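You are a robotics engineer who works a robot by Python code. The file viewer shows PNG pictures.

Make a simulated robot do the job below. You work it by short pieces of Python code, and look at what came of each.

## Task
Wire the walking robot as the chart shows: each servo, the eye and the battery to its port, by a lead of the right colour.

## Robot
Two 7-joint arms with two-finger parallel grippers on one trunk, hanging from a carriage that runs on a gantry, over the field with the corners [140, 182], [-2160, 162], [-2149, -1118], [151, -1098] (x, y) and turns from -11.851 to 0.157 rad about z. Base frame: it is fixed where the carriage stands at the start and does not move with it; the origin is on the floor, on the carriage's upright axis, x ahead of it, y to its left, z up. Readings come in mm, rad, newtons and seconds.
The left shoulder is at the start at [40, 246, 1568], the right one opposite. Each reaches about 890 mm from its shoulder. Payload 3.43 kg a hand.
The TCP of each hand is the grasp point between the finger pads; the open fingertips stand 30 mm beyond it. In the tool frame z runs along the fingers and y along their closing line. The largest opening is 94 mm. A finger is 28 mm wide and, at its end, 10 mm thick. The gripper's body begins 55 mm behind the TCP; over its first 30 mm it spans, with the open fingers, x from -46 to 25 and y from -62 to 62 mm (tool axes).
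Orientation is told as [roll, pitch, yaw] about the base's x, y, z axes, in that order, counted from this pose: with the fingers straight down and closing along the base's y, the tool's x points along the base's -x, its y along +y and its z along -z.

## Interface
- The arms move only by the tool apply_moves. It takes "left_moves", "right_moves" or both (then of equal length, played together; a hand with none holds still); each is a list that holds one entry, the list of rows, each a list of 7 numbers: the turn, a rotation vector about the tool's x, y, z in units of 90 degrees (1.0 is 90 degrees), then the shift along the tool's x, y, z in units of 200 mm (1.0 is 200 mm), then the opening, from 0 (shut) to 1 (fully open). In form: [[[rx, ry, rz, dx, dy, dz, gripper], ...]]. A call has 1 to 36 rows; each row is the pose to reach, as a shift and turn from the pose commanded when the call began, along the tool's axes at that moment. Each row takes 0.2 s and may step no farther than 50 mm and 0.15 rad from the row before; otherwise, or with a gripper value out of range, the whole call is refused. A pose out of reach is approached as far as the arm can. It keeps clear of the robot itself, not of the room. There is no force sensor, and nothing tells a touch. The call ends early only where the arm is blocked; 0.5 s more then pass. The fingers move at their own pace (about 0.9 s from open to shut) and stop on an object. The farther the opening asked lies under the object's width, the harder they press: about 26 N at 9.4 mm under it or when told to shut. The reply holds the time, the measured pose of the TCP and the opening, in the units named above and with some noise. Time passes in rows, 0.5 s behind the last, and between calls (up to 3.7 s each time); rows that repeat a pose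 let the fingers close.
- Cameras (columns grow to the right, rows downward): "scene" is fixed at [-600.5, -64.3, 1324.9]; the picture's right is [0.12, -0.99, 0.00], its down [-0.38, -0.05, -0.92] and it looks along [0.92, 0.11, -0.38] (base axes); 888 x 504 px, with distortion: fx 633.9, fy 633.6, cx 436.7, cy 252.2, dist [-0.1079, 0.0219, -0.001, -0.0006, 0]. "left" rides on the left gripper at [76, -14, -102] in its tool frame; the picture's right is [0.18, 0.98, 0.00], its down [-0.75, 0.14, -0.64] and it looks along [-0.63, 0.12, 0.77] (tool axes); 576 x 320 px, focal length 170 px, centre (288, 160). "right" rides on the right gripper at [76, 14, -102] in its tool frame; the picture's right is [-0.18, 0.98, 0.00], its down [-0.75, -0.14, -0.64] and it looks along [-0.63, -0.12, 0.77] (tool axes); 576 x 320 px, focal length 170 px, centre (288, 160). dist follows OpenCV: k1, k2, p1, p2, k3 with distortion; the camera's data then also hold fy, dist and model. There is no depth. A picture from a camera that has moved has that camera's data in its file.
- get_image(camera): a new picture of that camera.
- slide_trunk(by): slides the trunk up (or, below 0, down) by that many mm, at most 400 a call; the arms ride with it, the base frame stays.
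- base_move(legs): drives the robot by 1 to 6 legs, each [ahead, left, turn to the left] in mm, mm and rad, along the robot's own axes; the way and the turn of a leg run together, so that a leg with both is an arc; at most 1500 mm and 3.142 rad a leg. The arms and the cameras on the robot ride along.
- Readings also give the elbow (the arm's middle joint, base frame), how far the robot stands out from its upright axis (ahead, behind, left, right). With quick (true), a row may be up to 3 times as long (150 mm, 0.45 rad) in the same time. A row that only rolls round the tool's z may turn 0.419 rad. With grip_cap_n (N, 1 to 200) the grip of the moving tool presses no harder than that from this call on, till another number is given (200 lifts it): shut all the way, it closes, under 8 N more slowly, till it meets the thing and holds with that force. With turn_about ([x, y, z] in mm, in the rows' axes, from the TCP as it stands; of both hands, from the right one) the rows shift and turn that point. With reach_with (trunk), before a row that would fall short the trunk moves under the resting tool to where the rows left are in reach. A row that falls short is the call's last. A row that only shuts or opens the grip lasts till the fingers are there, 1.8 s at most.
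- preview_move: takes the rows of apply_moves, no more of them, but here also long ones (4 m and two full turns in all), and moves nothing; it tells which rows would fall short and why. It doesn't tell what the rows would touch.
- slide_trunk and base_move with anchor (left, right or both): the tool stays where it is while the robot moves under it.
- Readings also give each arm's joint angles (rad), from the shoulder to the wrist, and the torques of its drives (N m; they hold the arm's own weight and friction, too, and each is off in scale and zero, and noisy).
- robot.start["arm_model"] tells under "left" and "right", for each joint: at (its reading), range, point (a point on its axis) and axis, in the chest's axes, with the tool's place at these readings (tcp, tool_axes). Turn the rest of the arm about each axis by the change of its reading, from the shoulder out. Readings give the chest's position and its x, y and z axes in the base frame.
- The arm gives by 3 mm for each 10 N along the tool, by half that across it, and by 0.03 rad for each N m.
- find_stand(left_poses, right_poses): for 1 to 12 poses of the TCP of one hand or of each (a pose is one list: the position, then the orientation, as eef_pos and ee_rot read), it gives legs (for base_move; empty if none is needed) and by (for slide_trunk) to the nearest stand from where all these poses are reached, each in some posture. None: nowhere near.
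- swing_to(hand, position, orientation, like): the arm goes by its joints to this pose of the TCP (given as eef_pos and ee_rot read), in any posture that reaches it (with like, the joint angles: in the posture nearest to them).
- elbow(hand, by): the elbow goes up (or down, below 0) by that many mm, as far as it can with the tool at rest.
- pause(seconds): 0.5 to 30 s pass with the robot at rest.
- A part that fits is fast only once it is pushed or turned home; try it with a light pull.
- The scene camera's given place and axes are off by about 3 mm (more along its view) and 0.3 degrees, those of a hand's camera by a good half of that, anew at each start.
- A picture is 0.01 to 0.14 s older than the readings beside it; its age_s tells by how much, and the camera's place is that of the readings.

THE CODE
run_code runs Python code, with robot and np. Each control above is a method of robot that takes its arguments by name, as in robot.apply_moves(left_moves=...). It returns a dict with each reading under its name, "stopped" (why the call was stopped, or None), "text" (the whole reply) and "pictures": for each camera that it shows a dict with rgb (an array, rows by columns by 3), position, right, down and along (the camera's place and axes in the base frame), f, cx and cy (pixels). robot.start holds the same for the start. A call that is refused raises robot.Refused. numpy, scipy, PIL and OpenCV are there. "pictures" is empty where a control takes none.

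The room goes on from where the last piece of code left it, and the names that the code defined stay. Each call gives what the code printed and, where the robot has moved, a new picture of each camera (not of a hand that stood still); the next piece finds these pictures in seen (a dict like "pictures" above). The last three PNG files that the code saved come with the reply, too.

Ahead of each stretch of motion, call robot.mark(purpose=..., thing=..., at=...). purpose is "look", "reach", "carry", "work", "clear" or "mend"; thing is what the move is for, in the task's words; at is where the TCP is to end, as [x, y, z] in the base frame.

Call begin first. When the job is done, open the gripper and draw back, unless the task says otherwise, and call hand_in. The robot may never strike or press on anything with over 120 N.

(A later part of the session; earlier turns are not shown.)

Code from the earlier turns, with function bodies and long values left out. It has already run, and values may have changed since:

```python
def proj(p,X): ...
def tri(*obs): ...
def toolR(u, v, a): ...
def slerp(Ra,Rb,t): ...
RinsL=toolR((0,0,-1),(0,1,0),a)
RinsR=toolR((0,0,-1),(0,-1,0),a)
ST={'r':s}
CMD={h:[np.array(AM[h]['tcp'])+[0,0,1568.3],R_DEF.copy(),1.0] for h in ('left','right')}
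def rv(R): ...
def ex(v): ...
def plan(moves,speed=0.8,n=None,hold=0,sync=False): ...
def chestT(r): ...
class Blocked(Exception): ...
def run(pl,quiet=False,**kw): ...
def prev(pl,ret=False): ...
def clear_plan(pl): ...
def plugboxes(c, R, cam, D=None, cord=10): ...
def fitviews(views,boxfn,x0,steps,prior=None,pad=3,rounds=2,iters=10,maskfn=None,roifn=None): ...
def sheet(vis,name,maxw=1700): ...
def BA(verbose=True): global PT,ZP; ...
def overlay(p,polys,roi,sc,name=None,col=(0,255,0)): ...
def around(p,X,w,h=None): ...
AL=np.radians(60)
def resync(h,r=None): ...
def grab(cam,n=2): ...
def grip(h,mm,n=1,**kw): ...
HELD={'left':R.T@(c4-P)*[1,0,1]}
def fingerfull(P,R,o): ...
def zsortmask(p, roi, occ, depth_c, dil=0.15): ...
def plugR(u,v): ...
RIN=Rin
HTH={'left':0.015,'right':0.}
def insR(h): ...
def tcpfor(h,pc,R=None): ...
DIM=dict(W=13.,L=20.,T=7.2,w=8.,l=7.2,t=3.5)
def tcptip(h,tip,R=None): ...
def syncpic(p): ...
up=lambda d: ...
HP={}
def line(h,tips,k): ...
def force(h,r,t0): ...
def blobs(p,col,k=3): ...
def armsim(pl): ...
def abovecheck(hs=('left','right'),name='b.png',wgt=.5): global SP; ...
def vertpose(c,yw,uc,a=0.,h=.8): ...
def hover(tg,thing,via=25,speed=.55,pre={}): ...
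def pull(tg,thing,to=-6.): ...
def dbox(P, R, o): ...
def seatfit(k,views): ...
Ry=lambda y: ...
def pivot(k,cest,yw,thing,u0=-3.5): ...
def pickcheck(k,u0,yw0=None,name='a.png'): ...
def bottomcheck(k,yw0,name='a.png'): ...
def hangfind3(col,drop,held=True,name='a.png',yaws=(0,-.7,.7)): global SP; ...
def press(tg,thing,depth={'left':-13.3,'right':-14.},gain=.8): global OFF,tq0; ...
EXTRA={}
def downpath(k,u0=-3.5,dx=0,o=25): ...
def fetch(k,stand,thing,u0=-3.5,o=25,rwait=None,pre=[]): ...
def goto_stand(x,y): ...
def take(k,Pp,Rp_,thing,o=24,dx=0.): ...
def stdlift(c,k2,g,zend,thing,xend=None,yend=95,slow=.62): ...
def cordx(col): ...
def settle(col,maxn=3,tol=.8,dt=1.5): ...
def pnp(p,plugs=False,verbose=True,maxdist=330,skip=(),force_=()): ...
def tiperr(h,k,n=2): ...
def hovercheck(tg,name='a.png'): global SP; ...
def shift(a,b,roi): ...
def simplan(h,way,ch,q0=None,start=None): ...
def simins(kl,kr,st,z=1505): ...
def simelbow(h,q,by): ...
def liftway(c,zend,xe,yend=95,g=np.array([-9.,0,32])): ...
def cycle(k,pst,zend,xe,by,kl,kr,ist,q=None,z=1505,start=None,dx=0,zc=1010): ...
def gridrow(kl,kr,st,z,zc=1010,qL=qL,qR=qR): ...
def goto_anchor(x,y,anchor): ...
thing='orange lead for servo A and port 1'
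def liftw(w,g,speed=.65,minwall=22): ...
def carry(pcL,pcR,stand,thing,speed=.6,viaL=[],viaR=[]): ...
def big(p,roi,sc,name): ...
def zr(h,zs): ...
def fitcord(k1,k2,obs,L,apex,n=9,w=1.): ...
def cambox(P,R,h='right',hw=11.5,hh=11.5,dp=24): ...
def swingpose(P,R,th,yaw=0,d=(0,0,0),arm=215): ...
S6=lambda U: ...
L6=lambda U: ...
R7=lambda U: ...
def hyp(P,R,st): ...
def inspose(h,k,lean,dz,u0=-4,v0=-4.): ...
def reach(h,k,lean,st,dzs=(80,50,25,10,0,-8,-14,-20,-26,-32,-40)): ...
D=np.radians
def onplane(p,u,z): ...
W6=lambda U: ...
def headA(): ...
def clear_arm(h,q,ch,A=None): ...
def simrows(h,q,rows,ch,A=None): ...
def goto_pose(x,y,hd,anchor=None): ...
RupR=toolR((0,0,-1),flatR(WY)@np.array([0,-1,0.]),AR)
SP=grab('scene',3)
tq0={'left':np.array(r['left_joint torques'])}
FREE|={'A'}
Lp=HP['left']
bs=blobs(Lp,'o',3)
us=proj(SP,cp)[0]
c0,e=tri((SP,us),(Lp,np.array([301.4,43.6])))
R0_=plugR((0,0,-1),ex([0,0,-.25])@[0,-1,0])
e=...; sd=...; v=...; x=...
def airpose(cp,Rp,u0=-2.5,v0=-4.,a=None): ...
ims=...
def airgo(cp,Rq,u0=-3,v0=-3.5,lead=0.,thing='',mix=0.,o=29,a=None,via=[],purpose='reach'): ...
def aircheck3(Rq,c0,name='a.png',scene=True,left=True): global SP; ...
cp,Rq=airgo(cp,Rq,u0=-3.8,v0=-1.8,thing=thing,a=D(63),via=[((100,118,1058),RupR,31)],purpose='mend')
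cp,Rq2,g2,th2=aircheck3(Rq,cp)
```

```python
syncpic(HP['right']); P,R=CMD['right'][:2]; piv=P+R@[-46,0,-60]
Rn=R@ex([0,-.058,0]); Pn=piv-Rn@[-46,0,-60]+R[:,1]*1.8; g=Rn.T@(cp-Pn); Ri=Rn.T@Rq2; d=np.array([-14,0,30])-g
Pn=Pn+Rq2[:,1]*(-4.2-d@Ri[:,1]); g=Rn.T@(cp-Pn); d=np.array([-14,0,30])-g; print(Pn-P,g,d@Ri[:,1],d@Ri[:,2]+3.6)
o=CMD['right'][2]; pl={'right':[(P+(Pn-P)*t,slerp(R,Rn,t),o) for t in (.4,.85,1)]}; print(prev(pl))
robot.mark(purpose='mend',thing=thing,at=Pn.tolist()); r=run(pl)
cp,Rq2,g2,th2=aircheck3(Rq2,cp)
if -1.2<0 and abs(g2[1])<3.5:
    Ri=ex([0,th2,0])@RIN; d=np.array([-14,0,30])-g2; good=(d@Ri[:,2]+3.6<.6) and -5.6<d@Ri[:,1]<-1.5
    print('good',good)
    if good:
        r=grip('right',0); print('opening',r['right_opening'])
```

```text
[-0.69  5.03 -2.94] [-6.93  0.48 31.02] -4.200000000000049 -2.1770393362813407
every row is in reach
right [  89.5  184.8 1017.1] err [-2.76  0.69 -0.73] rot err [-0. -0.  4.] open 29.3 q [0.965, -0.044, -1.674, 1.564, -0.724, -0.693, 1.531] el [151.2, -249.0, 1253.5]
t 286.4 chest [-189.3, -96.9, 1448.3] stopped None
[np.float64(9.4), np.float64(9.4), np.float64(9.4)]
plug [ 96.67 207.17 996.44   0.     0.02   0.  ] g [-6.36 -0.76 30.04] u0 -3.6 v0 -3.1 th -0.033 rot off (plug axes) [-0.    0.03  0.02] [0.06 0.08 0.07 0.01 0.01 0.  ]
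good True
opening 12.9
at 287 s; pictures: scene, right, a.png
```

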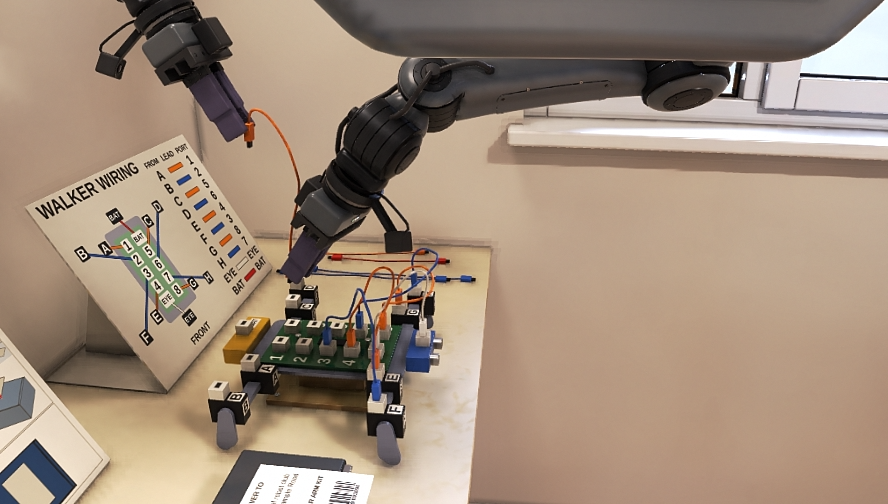

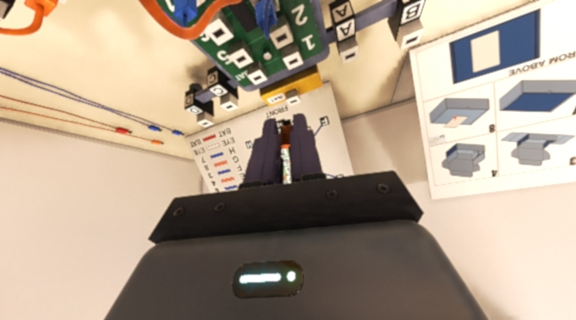

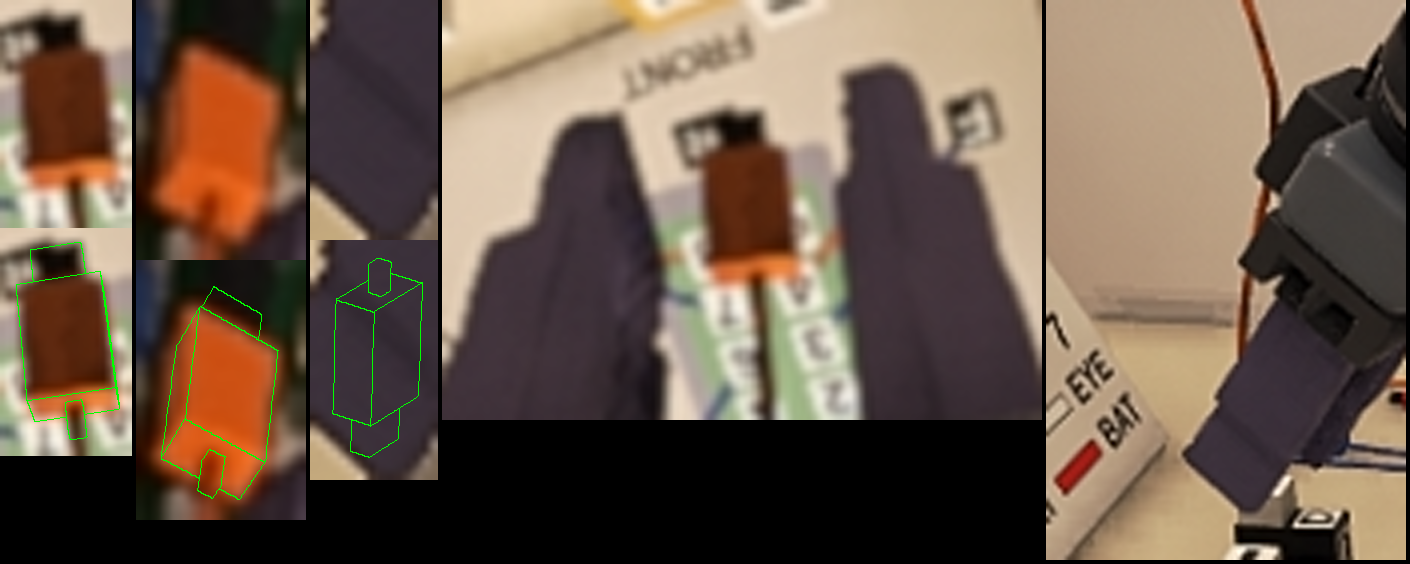

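```python
HELD['right']=g2*[1,0,1]+[0,.15,0]; HTH['right']=th2; HTH['left']=.035; HELD['left'][1]=.5
resync('left'); syncpic(HP['right'])
pl=plan({'left':[tcpfor('left',(55,250,1075)),tcpfor('left',(22.5,244.5,976))],'right':[tcpfor('right',(82.3,226,968))]},speed=.6); t=prev(pl); print(t,armsim(pl),clear_plan(pl),len(pl['left']))
if 'every row' not in t or 'short' in t: raise Blocked(t)
robot.mark(purpose='carry',thing=thing,at=pl['left'][-1][0].tolist()); r=run(pl)
abovecheck(name='a.png',wgt=.5); print(HELD,HTH)
syncpic(HP['right']); print(prev({'right':line('right',[up(z) for z in (35,20,6,0,-8,-14,-20,-26)],'1')}))
```

```text
every row is in reach {'left': ([0.35, 1.47, -1.05, 2.02, -0.81, 0.17, 0.25], [-198.0, 489.0, 1396.0], 188), 'right': ([1.01, -0.19, -1.71, 1.33, -0.85, -0.5, 1.38], [143.0, -200.0, 1271.0], 178)} {'left': {'table': 146, 'wallx': 484, 'wally': 163, 'sill': 552, 'walker': 54, 'chart': 72}, 'right': {'table': 138, 'wallx': 475, 'wally': 352, 'sill': 457, 'walker': 46, 'chart': 203}} 10
left [ 21.9 269.4 999.4] err [ 0.1  -0.2   0.26] rot err [ 6.  3. -1.] open 12.7 q [0.325, 1.464, -1.03, 2.021, -0.82, 0.157, 0.248] el [-197.1, 489.6, 1393.1]
right [ 81.6 205.3 991.9] err [-1.01 -0.95  0.39] rot err [-2.  1. -5.] open 12.8 q [1.012, -0.195, -1.714, 1.335, -0.848, -0.504, 1.388] el [140.3, -200.4, 1274.9]
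t 289.6 chest [-189.4, -95.9, 1449.3] stopped None
left pnp [ 0.14 -0.46 -0.39 -0.23 -0.12 -1.19] [] ['C', 'bat', '5', 'A', 'BAT', '6', '1', 'D', 'B', '2']
left held [-8.72 -0.26 32.29] th 0.027 tip [ 0.27 -0.26 46.95] sd [0.11 0.13 0.13 0.01] 11.7
   tip change [ 0.18 -0.76 -0.56]
right pnp [ 0.76  0.49  0.76  0.36 -0.75  0.41] [] ['C', '5', 'A', 'BAT', '6', '1', 'D', 'B', '2']
right held [-6.44  0.21 30.03] th -0.029 tip [ 1.73  0.21 45.17] sd [0.22 0.15 0.23 0.02] 13.6
   tip change [-0.01  0.06 -0.05]
{'left': array([-8.87,  0.12, 32.61]), 'right': array([-6.4 ,  0.18, 30.04])} {'left': np.float64(0.030933548305558174), 'right': np.float64(-0.03114828322836745)}
every row is in reach
at 290 s; pictures: scene, right, left, a.png
```

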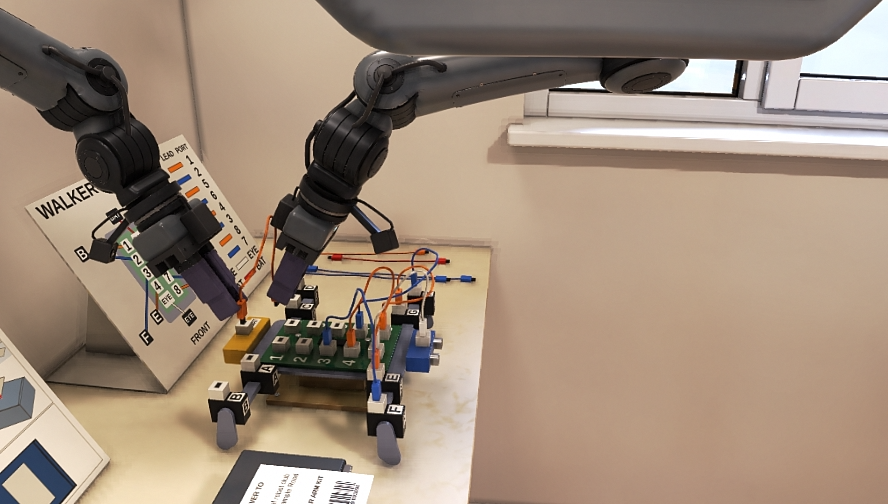

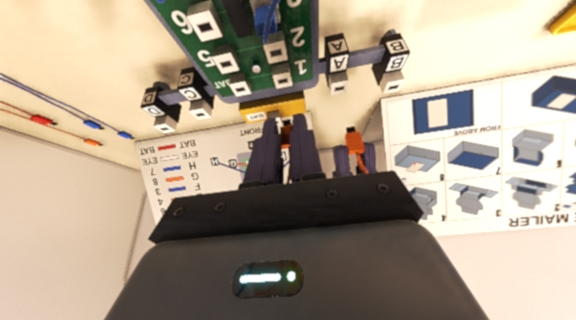

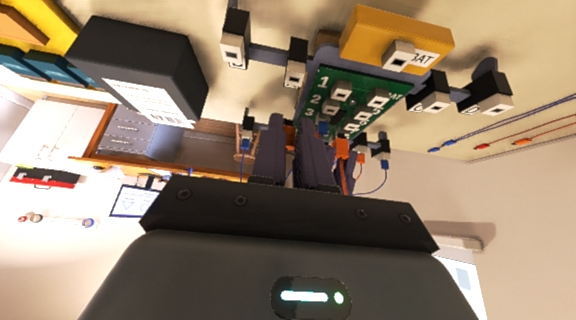

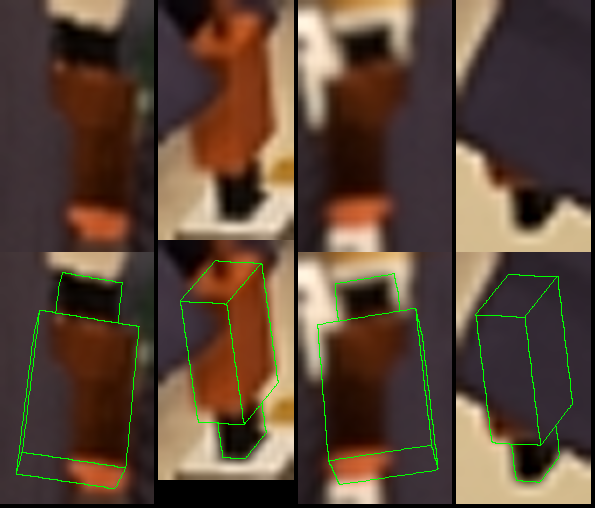

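```python
def press(tg,thing,depth={'left':-13.3,'right':-14.},gain=.8):
    global tq0,OFF
    OFF={}
    for h,k in tg.items():
        e=tiperr(h,k); syncpic(HP[h]); OFF[h]=e*[1,1,0]*(1-gain)+(EXTRA.get(h,0))
        if np.abs(e[:2]).max()>1.9: raise Blocked('off line')
    t=prev({h:line(h,[OFF[h]+up(z) for z in (3.5,1.5,-1,-4,-7.5,-11,depth[h],depth[h]-5)],k) for h,k in tg.items()})
    if 'every row' not in t or 'short' in t: raise Blocked(t)
    h0=list(tg)[0]; robot.mark(purpose='work',thing=thing,at=tcptip(h0,PT[tg[h0]]+up(-8))[0].tolist())
    tq0={h:np.array(ST['r'][h+'_joint torques']) for h in tg}
    r=run({h:line(h,[OFF[h]+up(z) for z in (3.5,1.5,-1,-4,-7.5,-11,depth[h])],k) for h,k in tg.items()},quiet=True)
    fs={h:force(h,r,tq0[h]) for h in tg}; print('forces',fs); es=hovercheck(tg)
    return all(es[h][2]<-7.3 and fs[h][2]>10.5 for h in tg)
HELD['left'][1]=.25
tg={'left':'A','right':'1'}; es=hover(tg,thing,via=22,speed=.45); big(SP,(200,200,470,420),6,'s.png')
```

```text
{'left': ([0.3, 1.37, -1.06, 1.9, -0.79, 0.13, 0.17], [-190.0, 482.0, 1363.0], 187), 'right': ([0.96, -0.21, -1.79, 1.22, -0.73, -0.46, 1.29], [130.0, -196.0, 1257.0], 178)} every row is in reach
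left [ 21.  268.6 955.1] err [-1.08  0.03  0.25] rot err [-5.  2. -1.] open 12.7 q [0.295, 1.368, -1.059, 1.901, -0.794, 0.141, 0.169] el [-189.7, 479.9, 1363.3]
right [ 82.3 205.3 945.7] err [-0.31 -1.23 -1.6 ] rot err [1. 1. 6.] open 12.8 q [0.948, -0.208, -1.78, 1.225, -0.724, -0.466, 1.272] el [131.2, -197.8, 1253.6]
t 291.0 chest [-189.5, -95.9, 1449.3] stopped None
left A tip [ 0.32 -1.3   6.65] ['C', 'bat', '5', 'A', 'BAT', '1', 'D', 'B']
right 1 tip [ 0.07 -0.7   5.51] ['C', '5', 'A', 'BAT', '6', '1', 'D', 'B']
at 291 s; pictures: scene, right, left, a.png, s.png
```

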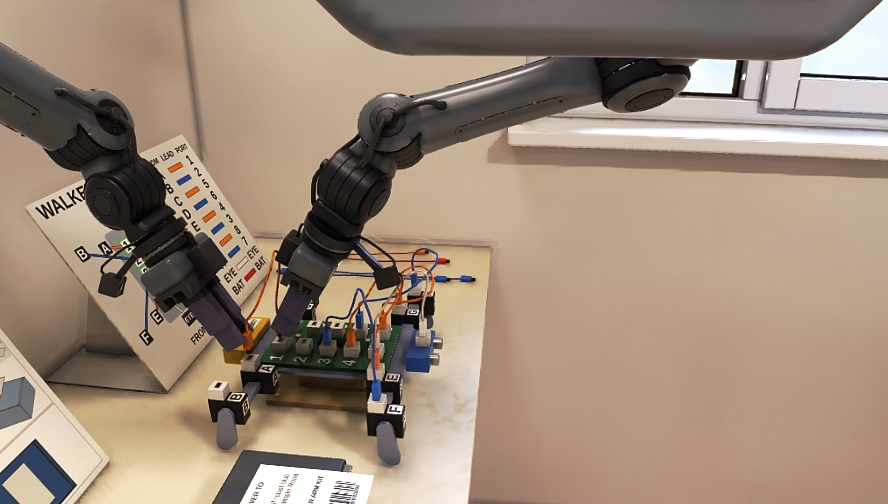

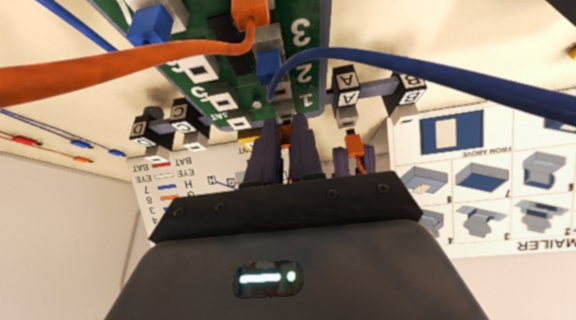

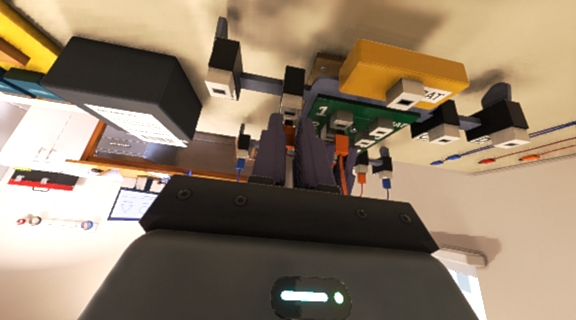

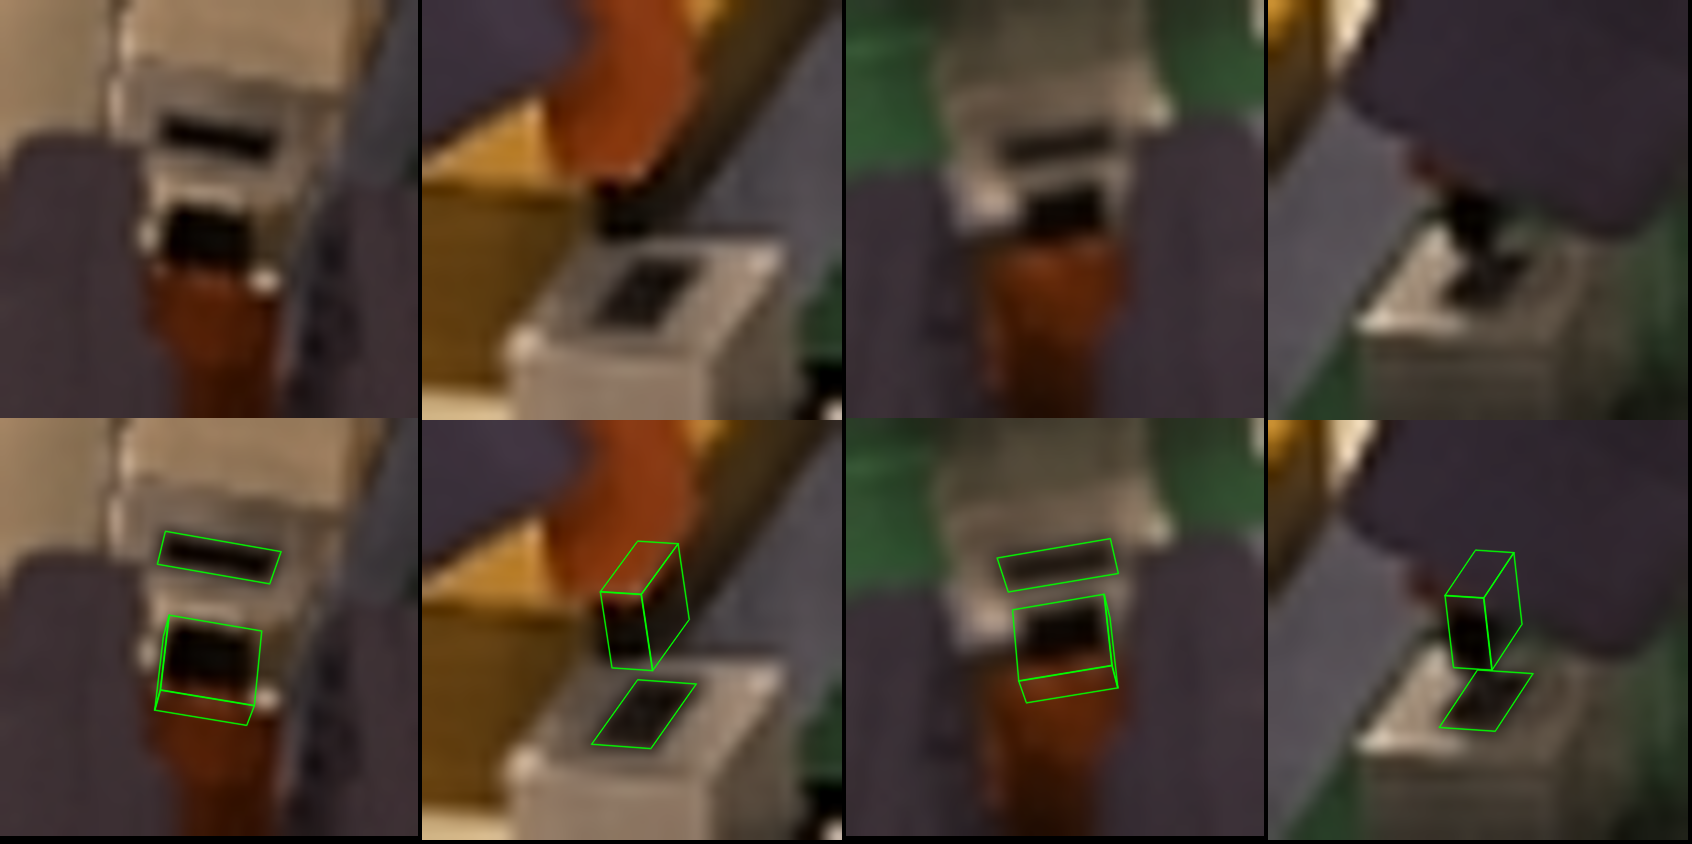

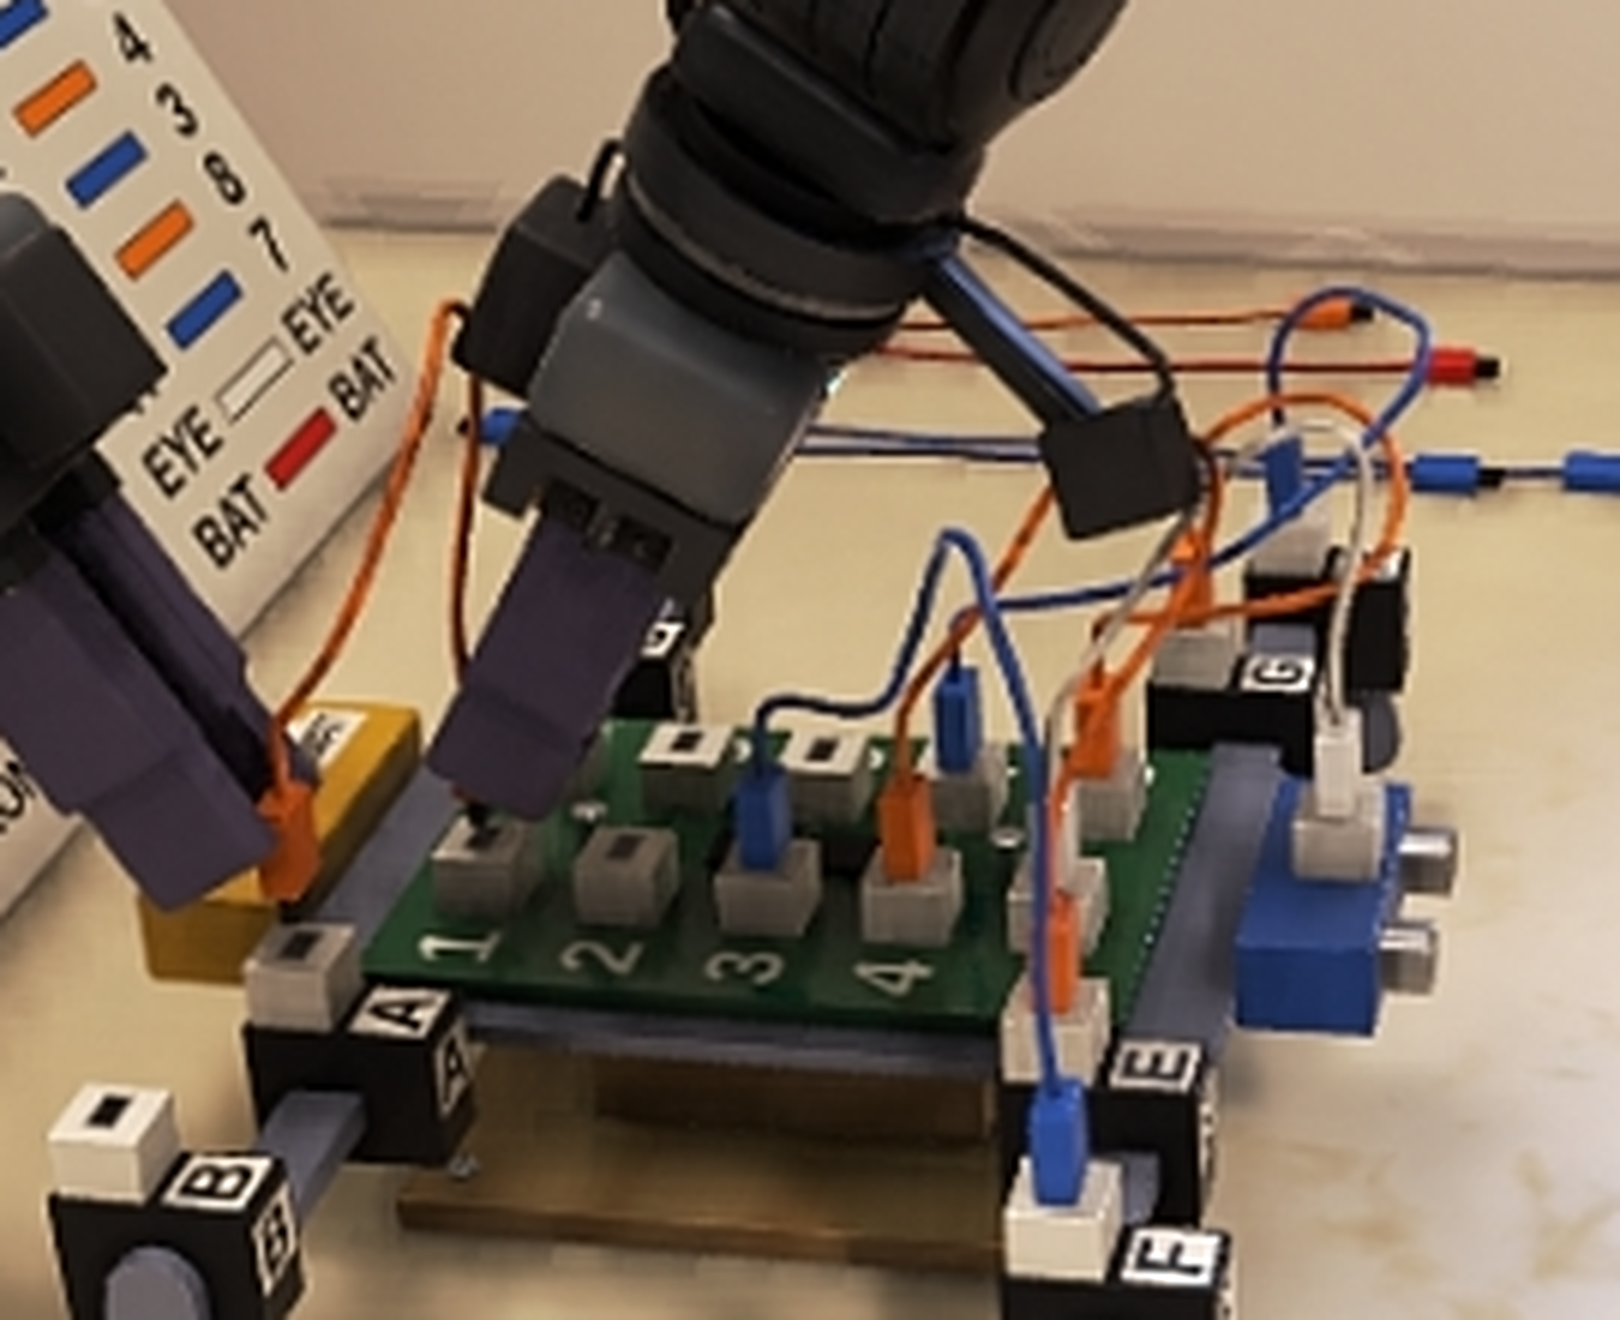

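```python
ok=press(tg,thing,gain=.7); print(ok)
if ok: print(pull(tg,thing,to=-7.5))
SP=grab('scene',4); big(SP,(200,200,470,420),6,'s.png')
```

```text
left A tip [ 0.3  -1.3   6.65] ['C', 'bat', '5', 'A', 'BAT', '1', 'D', 'B']
right 1 tip [ 0.08 -0.68  5.5 ] ['C', '5', 'A', 'BAT', '6', '1', 'D', 'B']
forces {'left': array([-3.11,  3.73, 15.13]), 'right': array([-0.84, -7.54, 15.66])}
left A tip [ 0.63 -0.03 -8.49] ['C', 'bat', '5', 'BAT', 'B']
right 1 tip [ 0.15 -0.14 -7.71] ['C', '5', 'BAT', '6']
True
left A tip [ 0.56 -0.   -8.53] ['C', 'bat', '5', 'BAT', 'B']
   pull force [ 0.74  3.64 -2.28]
right 1 tip [ 0.32  0.15 -7.84] ['C', '5', 'BAT', 'B']
   pull force [-0.02 -2.25 -0.87]
False
at 293 s; pictures: scene, right, left, a.png, s.png
```

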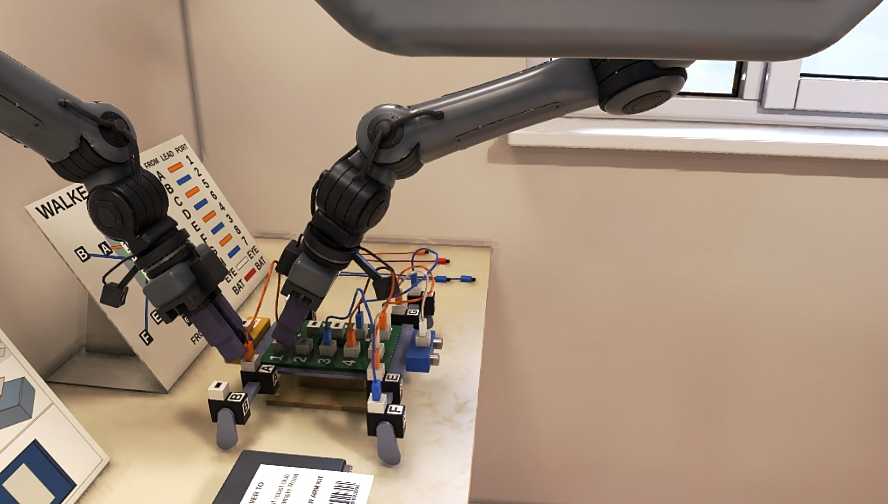

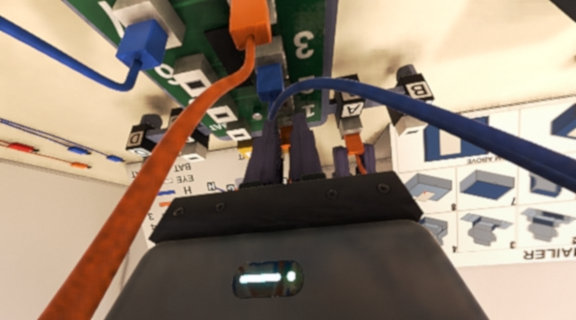

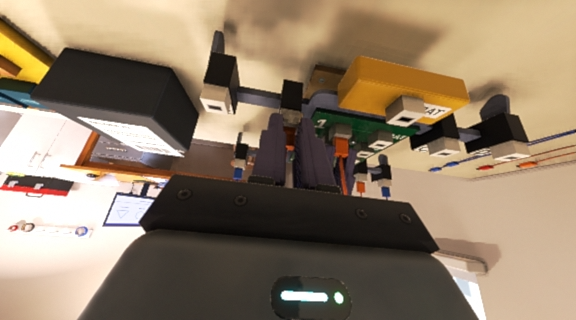

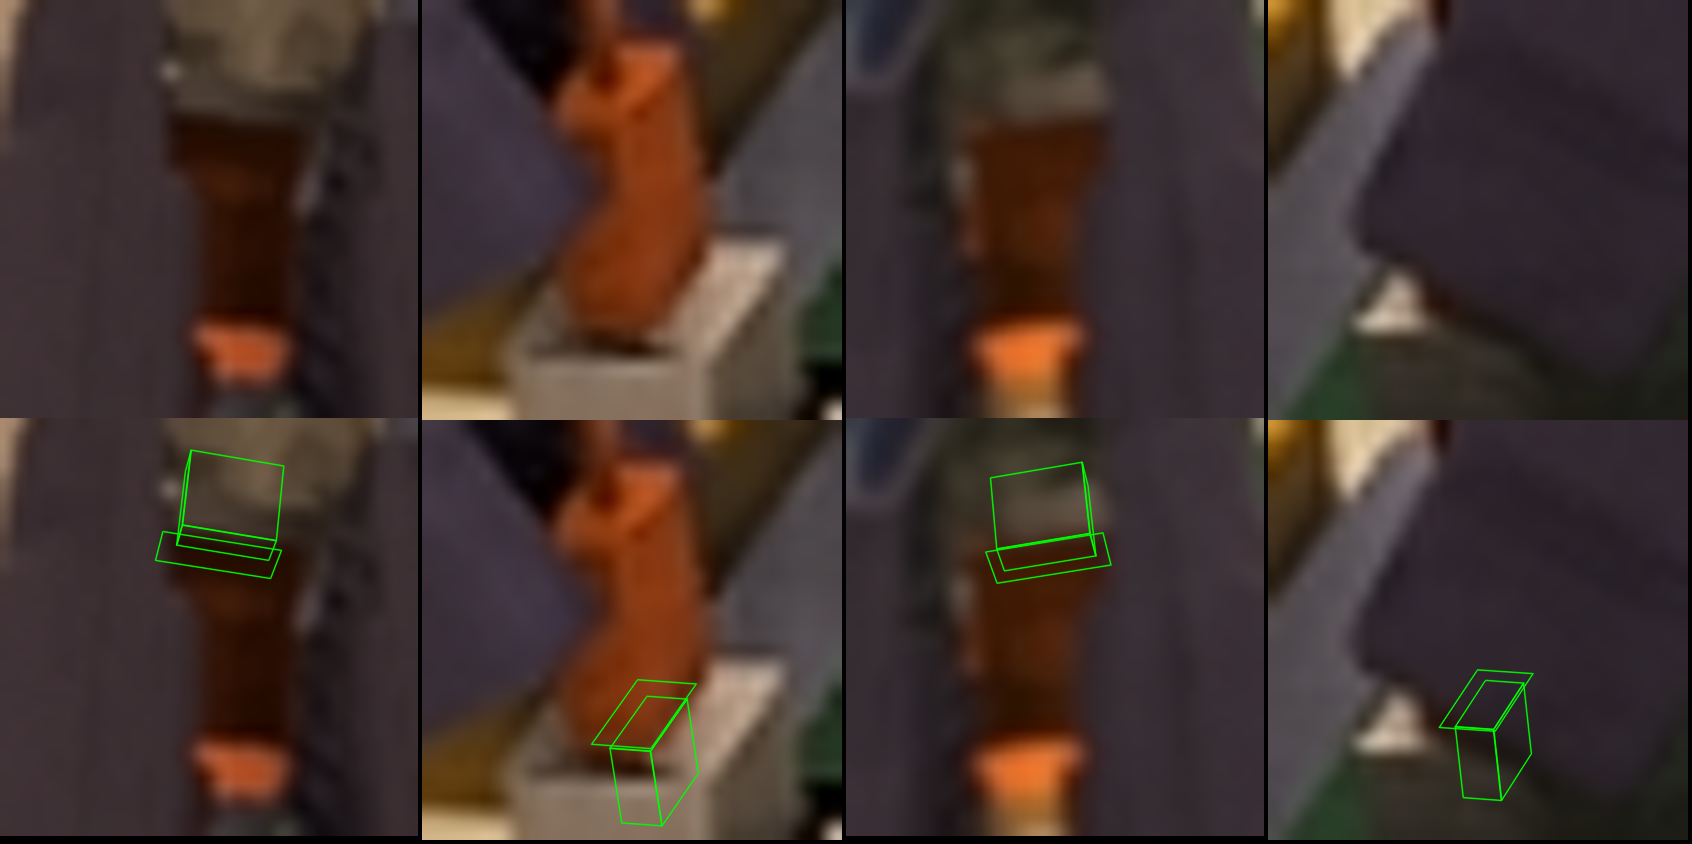

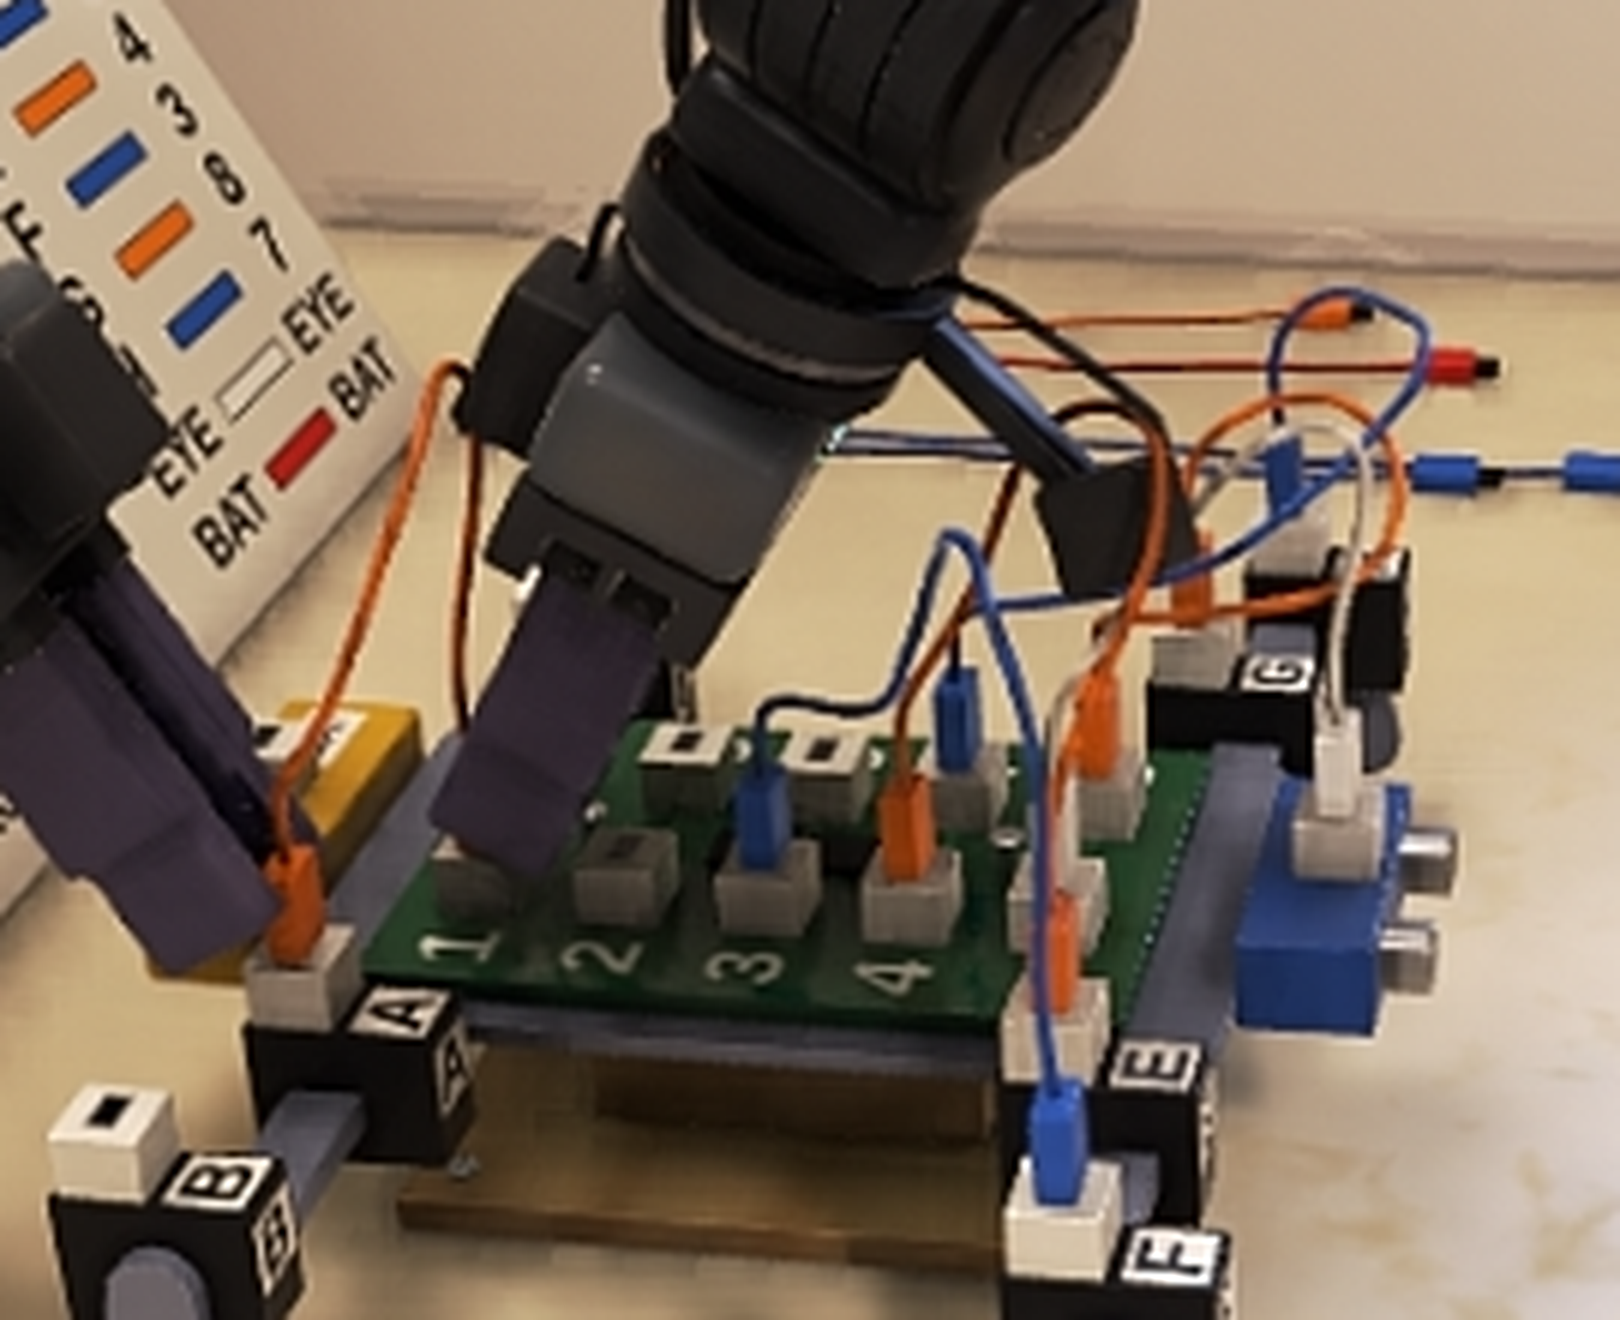

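```python
r=run({'right':line('right',[OFF['right']+up(-6.5)],'1')},quiet=True); f=force('right',r,tq0['right']); e=tiperr('right','1'); print(f)
assert e[2]<-7.0 and f[2]<-1.5
robot.mark(purpose='clear',thing=thing,at=[22,300,1000])
pl={}
for h,k in tg.items():
    P,R=tcptip(h,PT[k]+OFF[h]+up(-9.5)); pl[h]=[(P,R,0.),(P,R,26/94)]
r=run(pl,quiet=True); print(r['left_opening'],r['right_opening'])
PL,RL=CMD['left'][:2]; PR,RR=CMD['right'][:2]
wR=[(*swingpose(PR,RR,0,-.015,(0,9,3)),26),(*swingpose(PR,RR,0,-.035,(0,15.5,8)),26),(*swingpose(PR,RR,0,-.035,(0,15.5,27)),26)]
wL=[(PL-RL[:,2]*14+up(4),RL,26),(PL-RL[:,2]*35+up(8),RL,26),(PL-RL[:,2]*60+up(10),RL,26)]
pl=plan({'left':wL,'right':wR},speed=.33,sync=True); pl={h:[(P,R,26/94) for P,R,o in pl[h]] for h in pl}; t=prev(pl); print(t,armsim(pl),[np.round(w[0]-PR,1).tolist() for w in pl['right']])
if 'every row' not in t or 'short' in t: raise Blocked(t)
r=run(pl); FREE-={'A','1'}
SP=grab('scene',4); big(SP,(200,200,470,420),6,'s.png')
```

```text
right 1 tip [ 0.29  0.1  -7.85] ['C', '5', 'BAT', '6', 'B']
[ 0.34 -1.86 -5.45]
25.8 25.8
every row is in reach {'left': ([0.38, 1.5, -1.08, 1.96, -0.82, 0.23, 0.2], [-201.0, 491.0, 1406.0], 187), 'right': ([0.96, -0.25, -1.76, 1.19, -0.75, -0.48, 1.33], [126.0, -183.0, 1261.0], 178)} [[-0.1, 2.6, 0.7], [-0.3, 8.4, 2.7], [-0.6, 12.9, 4.8], [-0.7, 15.5, 7.5], [-0.7, 15.5, 13.4], [-0.7, 15.5, 22.8], [-0.7, 15.5, 27.0]]
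left [  20.7  301.4 1001. ] err [-1.22  1.63  0.64] rot err [ 3. -4.  3.] open 25.8 q [0.363, 1.511, -1.075, 1.97, -0.803, 0.232, 0.199] el [-204.7, 488.7, 1412.8]
right [ 80.4 221.4 958.5] err [-1.49 -0.43 -0.3 ] rot err [3. 1. 4.] open 25.8 q [0.953, -0.253, -1.756, 1.19, -0.749, -0.485, 1.311] el [124.4, -184.1, 1256.4]
t 297.0 chest [-189.5, -95.8, 1449.1] stopped None
at 297 s; pictures: scene, right, left, s.png
```

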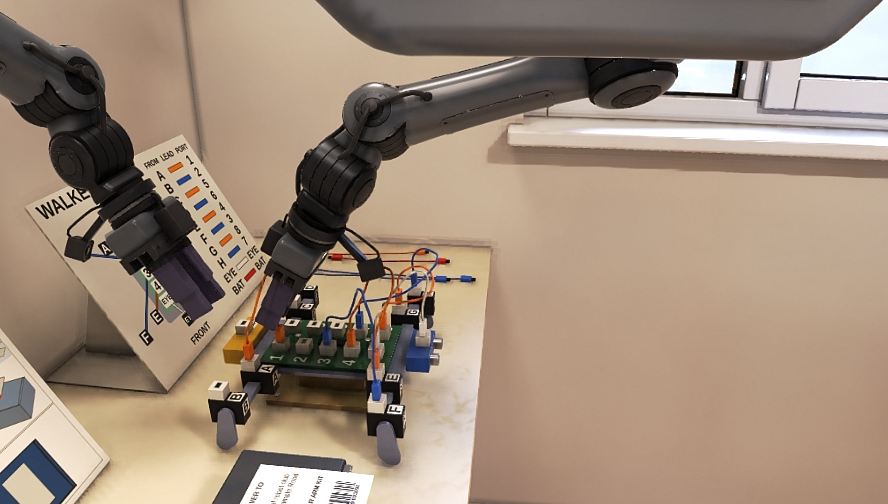

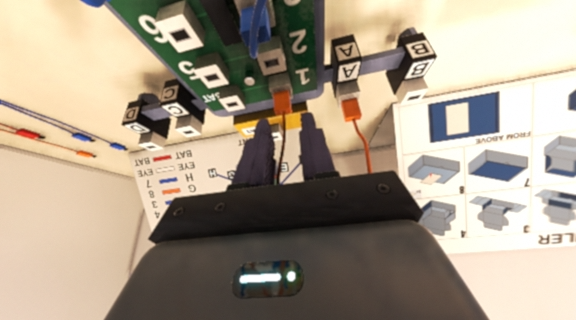

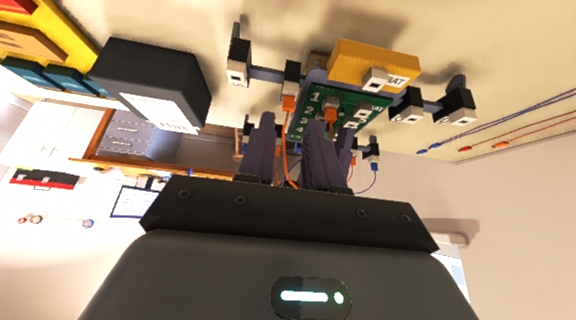

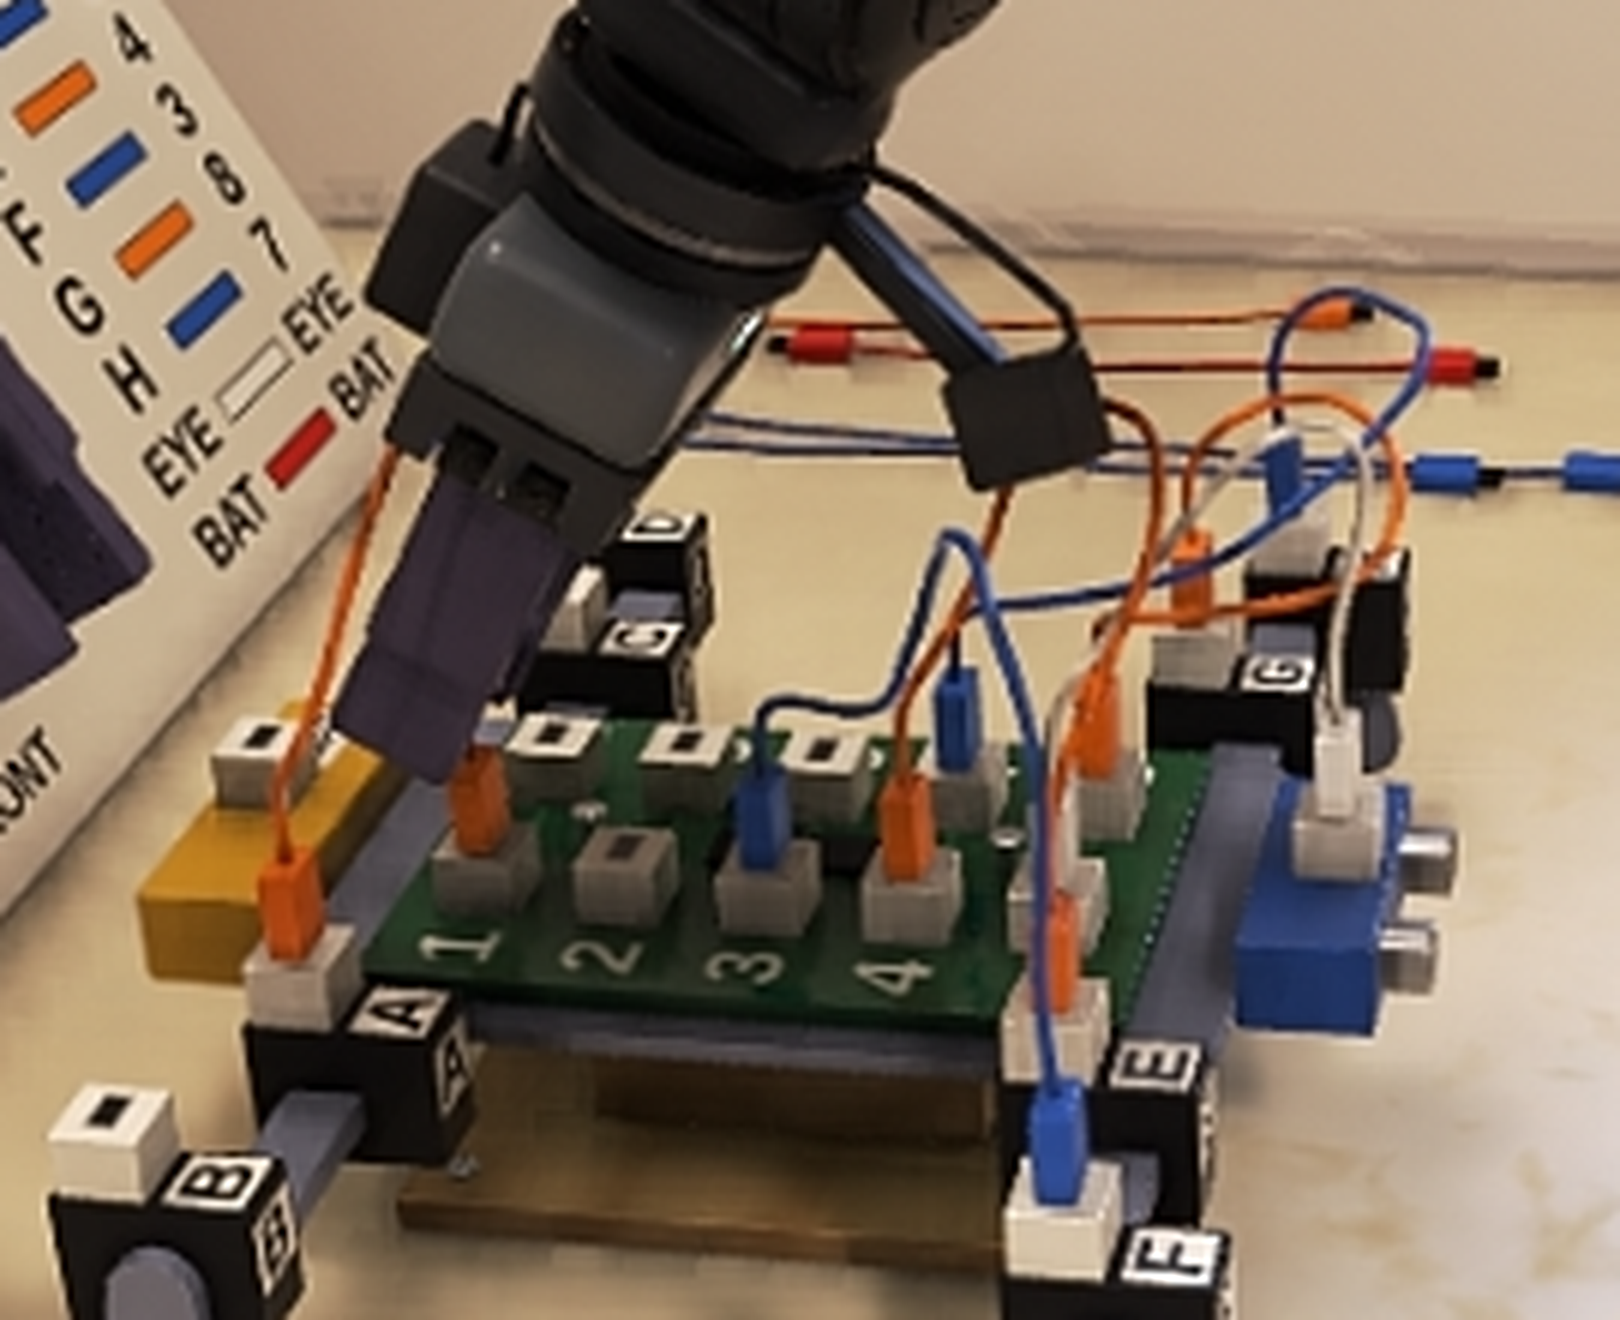

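```python
def pre_of(P,R,st):
    c,A=chestT(ST['r']); H=ex([0,0,st[2]]); ch=np.array([st[0],st[1],c[2]]); A=headA()
    return c+A@H.T@(np.array(P,float)-ch),A@H.T@R
resync('left'); resync('right'); PR,RR=CMD['right'][:2]; PL,RL=CMD['left'][:2]; nst=(55,-100,0.)
Pw,Rw=pre_of((435,-50,1062),RinsR,nst); Pl,Rl=pre_of((430,240,1003),RinsL,nst); print(Pw,Pl)
wR=[(PR+[0,-20,15],RR,26),(PR+[0,-45,50],RR,27),(PR+[18,-105,104],RR,30),(Pw,Rw,32)]
wL=[((PL+Pl)/2+[0,4,2],slerp(RL,Rl,.5),26),(Pl,Rl,26)]
pl=plan({'left':wL,'right':wR},speed=.55); t=prev(pl); print(t,armsim(pl),clear_plan(pl),len(pl['left']))
if 'every row' not in t or 'short' in t: raise Blocked(t)
print([np.round(w[0]).tolist() for w in pl['right']])
robot.mark(purpose='clear',thing=thing,at=Pl.tolist()); r=run(pl)
SP=grab('scene',4); big(SP,(200,200,470,420),6,'s.png'); VL2=grab('left',2); VR2=grab('right',2); pnp(VL2); pnp(VR2)
sheet(seatfit('A',[SP])+seatfit('1',[SP,VL2]),'a.png')
```

```text
[ 179.36    8.32 1062.  ] [ 132.71  294.59 1003.  ]
every row is in reach {'left': ([0.55, 1.25, -0.99, 1.75, -1.03, 0.15, 0.33], [-147.0, 475.0, 1345.0], 187), 'right': ([1.14, 0.45, -1.55, 1.86, -0.98, -0.28, 1.21], [189.0, -408.0, 1315.0], 178)} {'left': {'table': 148, 'wallx': 434, 'wally': 136, 'sill': 508, 'walker': 57, 'chart': 46}, 'right': {'table': 108, 'wallx': 379, 'wally': 340, 'sill': 321, 'walker': 16, 'chart': 179}} 15
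[[81.0, 217.0, 961.0], [81.0, 204.0, 971.0], [81.0, 191.0, 988.0], [81.0, 178.0, 1007.0], [82.0, 164.0, 1025.0], [87.0, 148.0, 1044.0], [93.0, 131.0, 1058.0], [100.0, 115.0, 1062.0], [108.0, 98.0, 1062.0], [119.0, 81.0, 1062.0], [131.0, 63.0, 1062.0], [146.0, 45.0, 1062.0], [162.0, 27.0, 1062.0], [175.0, 13.0, 1062.0], [179.0, 8.0, 1062.0]]
left [ 134.8  294.1 1001.8] err [ 2.09 -0.49 -1.2 ] rot err [ 0.  1. -1.] open 25.8 q [0.548, 1.243, -0.983, 1.751, -1.04, 0.15, 0.332] el [-145.6, 471.9, 1342.5]
right [ 178.4    9.4 1063.3] err [-0.96  1.08  1.3 ] rot err [-2.  4. -9.] open 36.9 q [1.141, 0.44, -1.555, 1.861, -0.981, -0.284, 1.225] el [190.9, -406.0, 1316.3]
t 300.6 chest [-189.7, -96.3, 1448.7] stopped None
left pnp [ 0.12 -0.81 -0.11 -0.16 -0.78 -1.11] [] ['C', 'bat', 'BAT', 'D', 'B']
right pnp [0.55 0.2  0.65 0.   0.   0.  ]  []
A [ 0.07 -0.06  0.06 -0.01 -0.02] 0.35 9.4
1 [ 0.03 -0.3  -0.52 -0.04  0.  ] 0.12 10.2
at 301 s; pictures: scene, right, left, s.png, a.png
```

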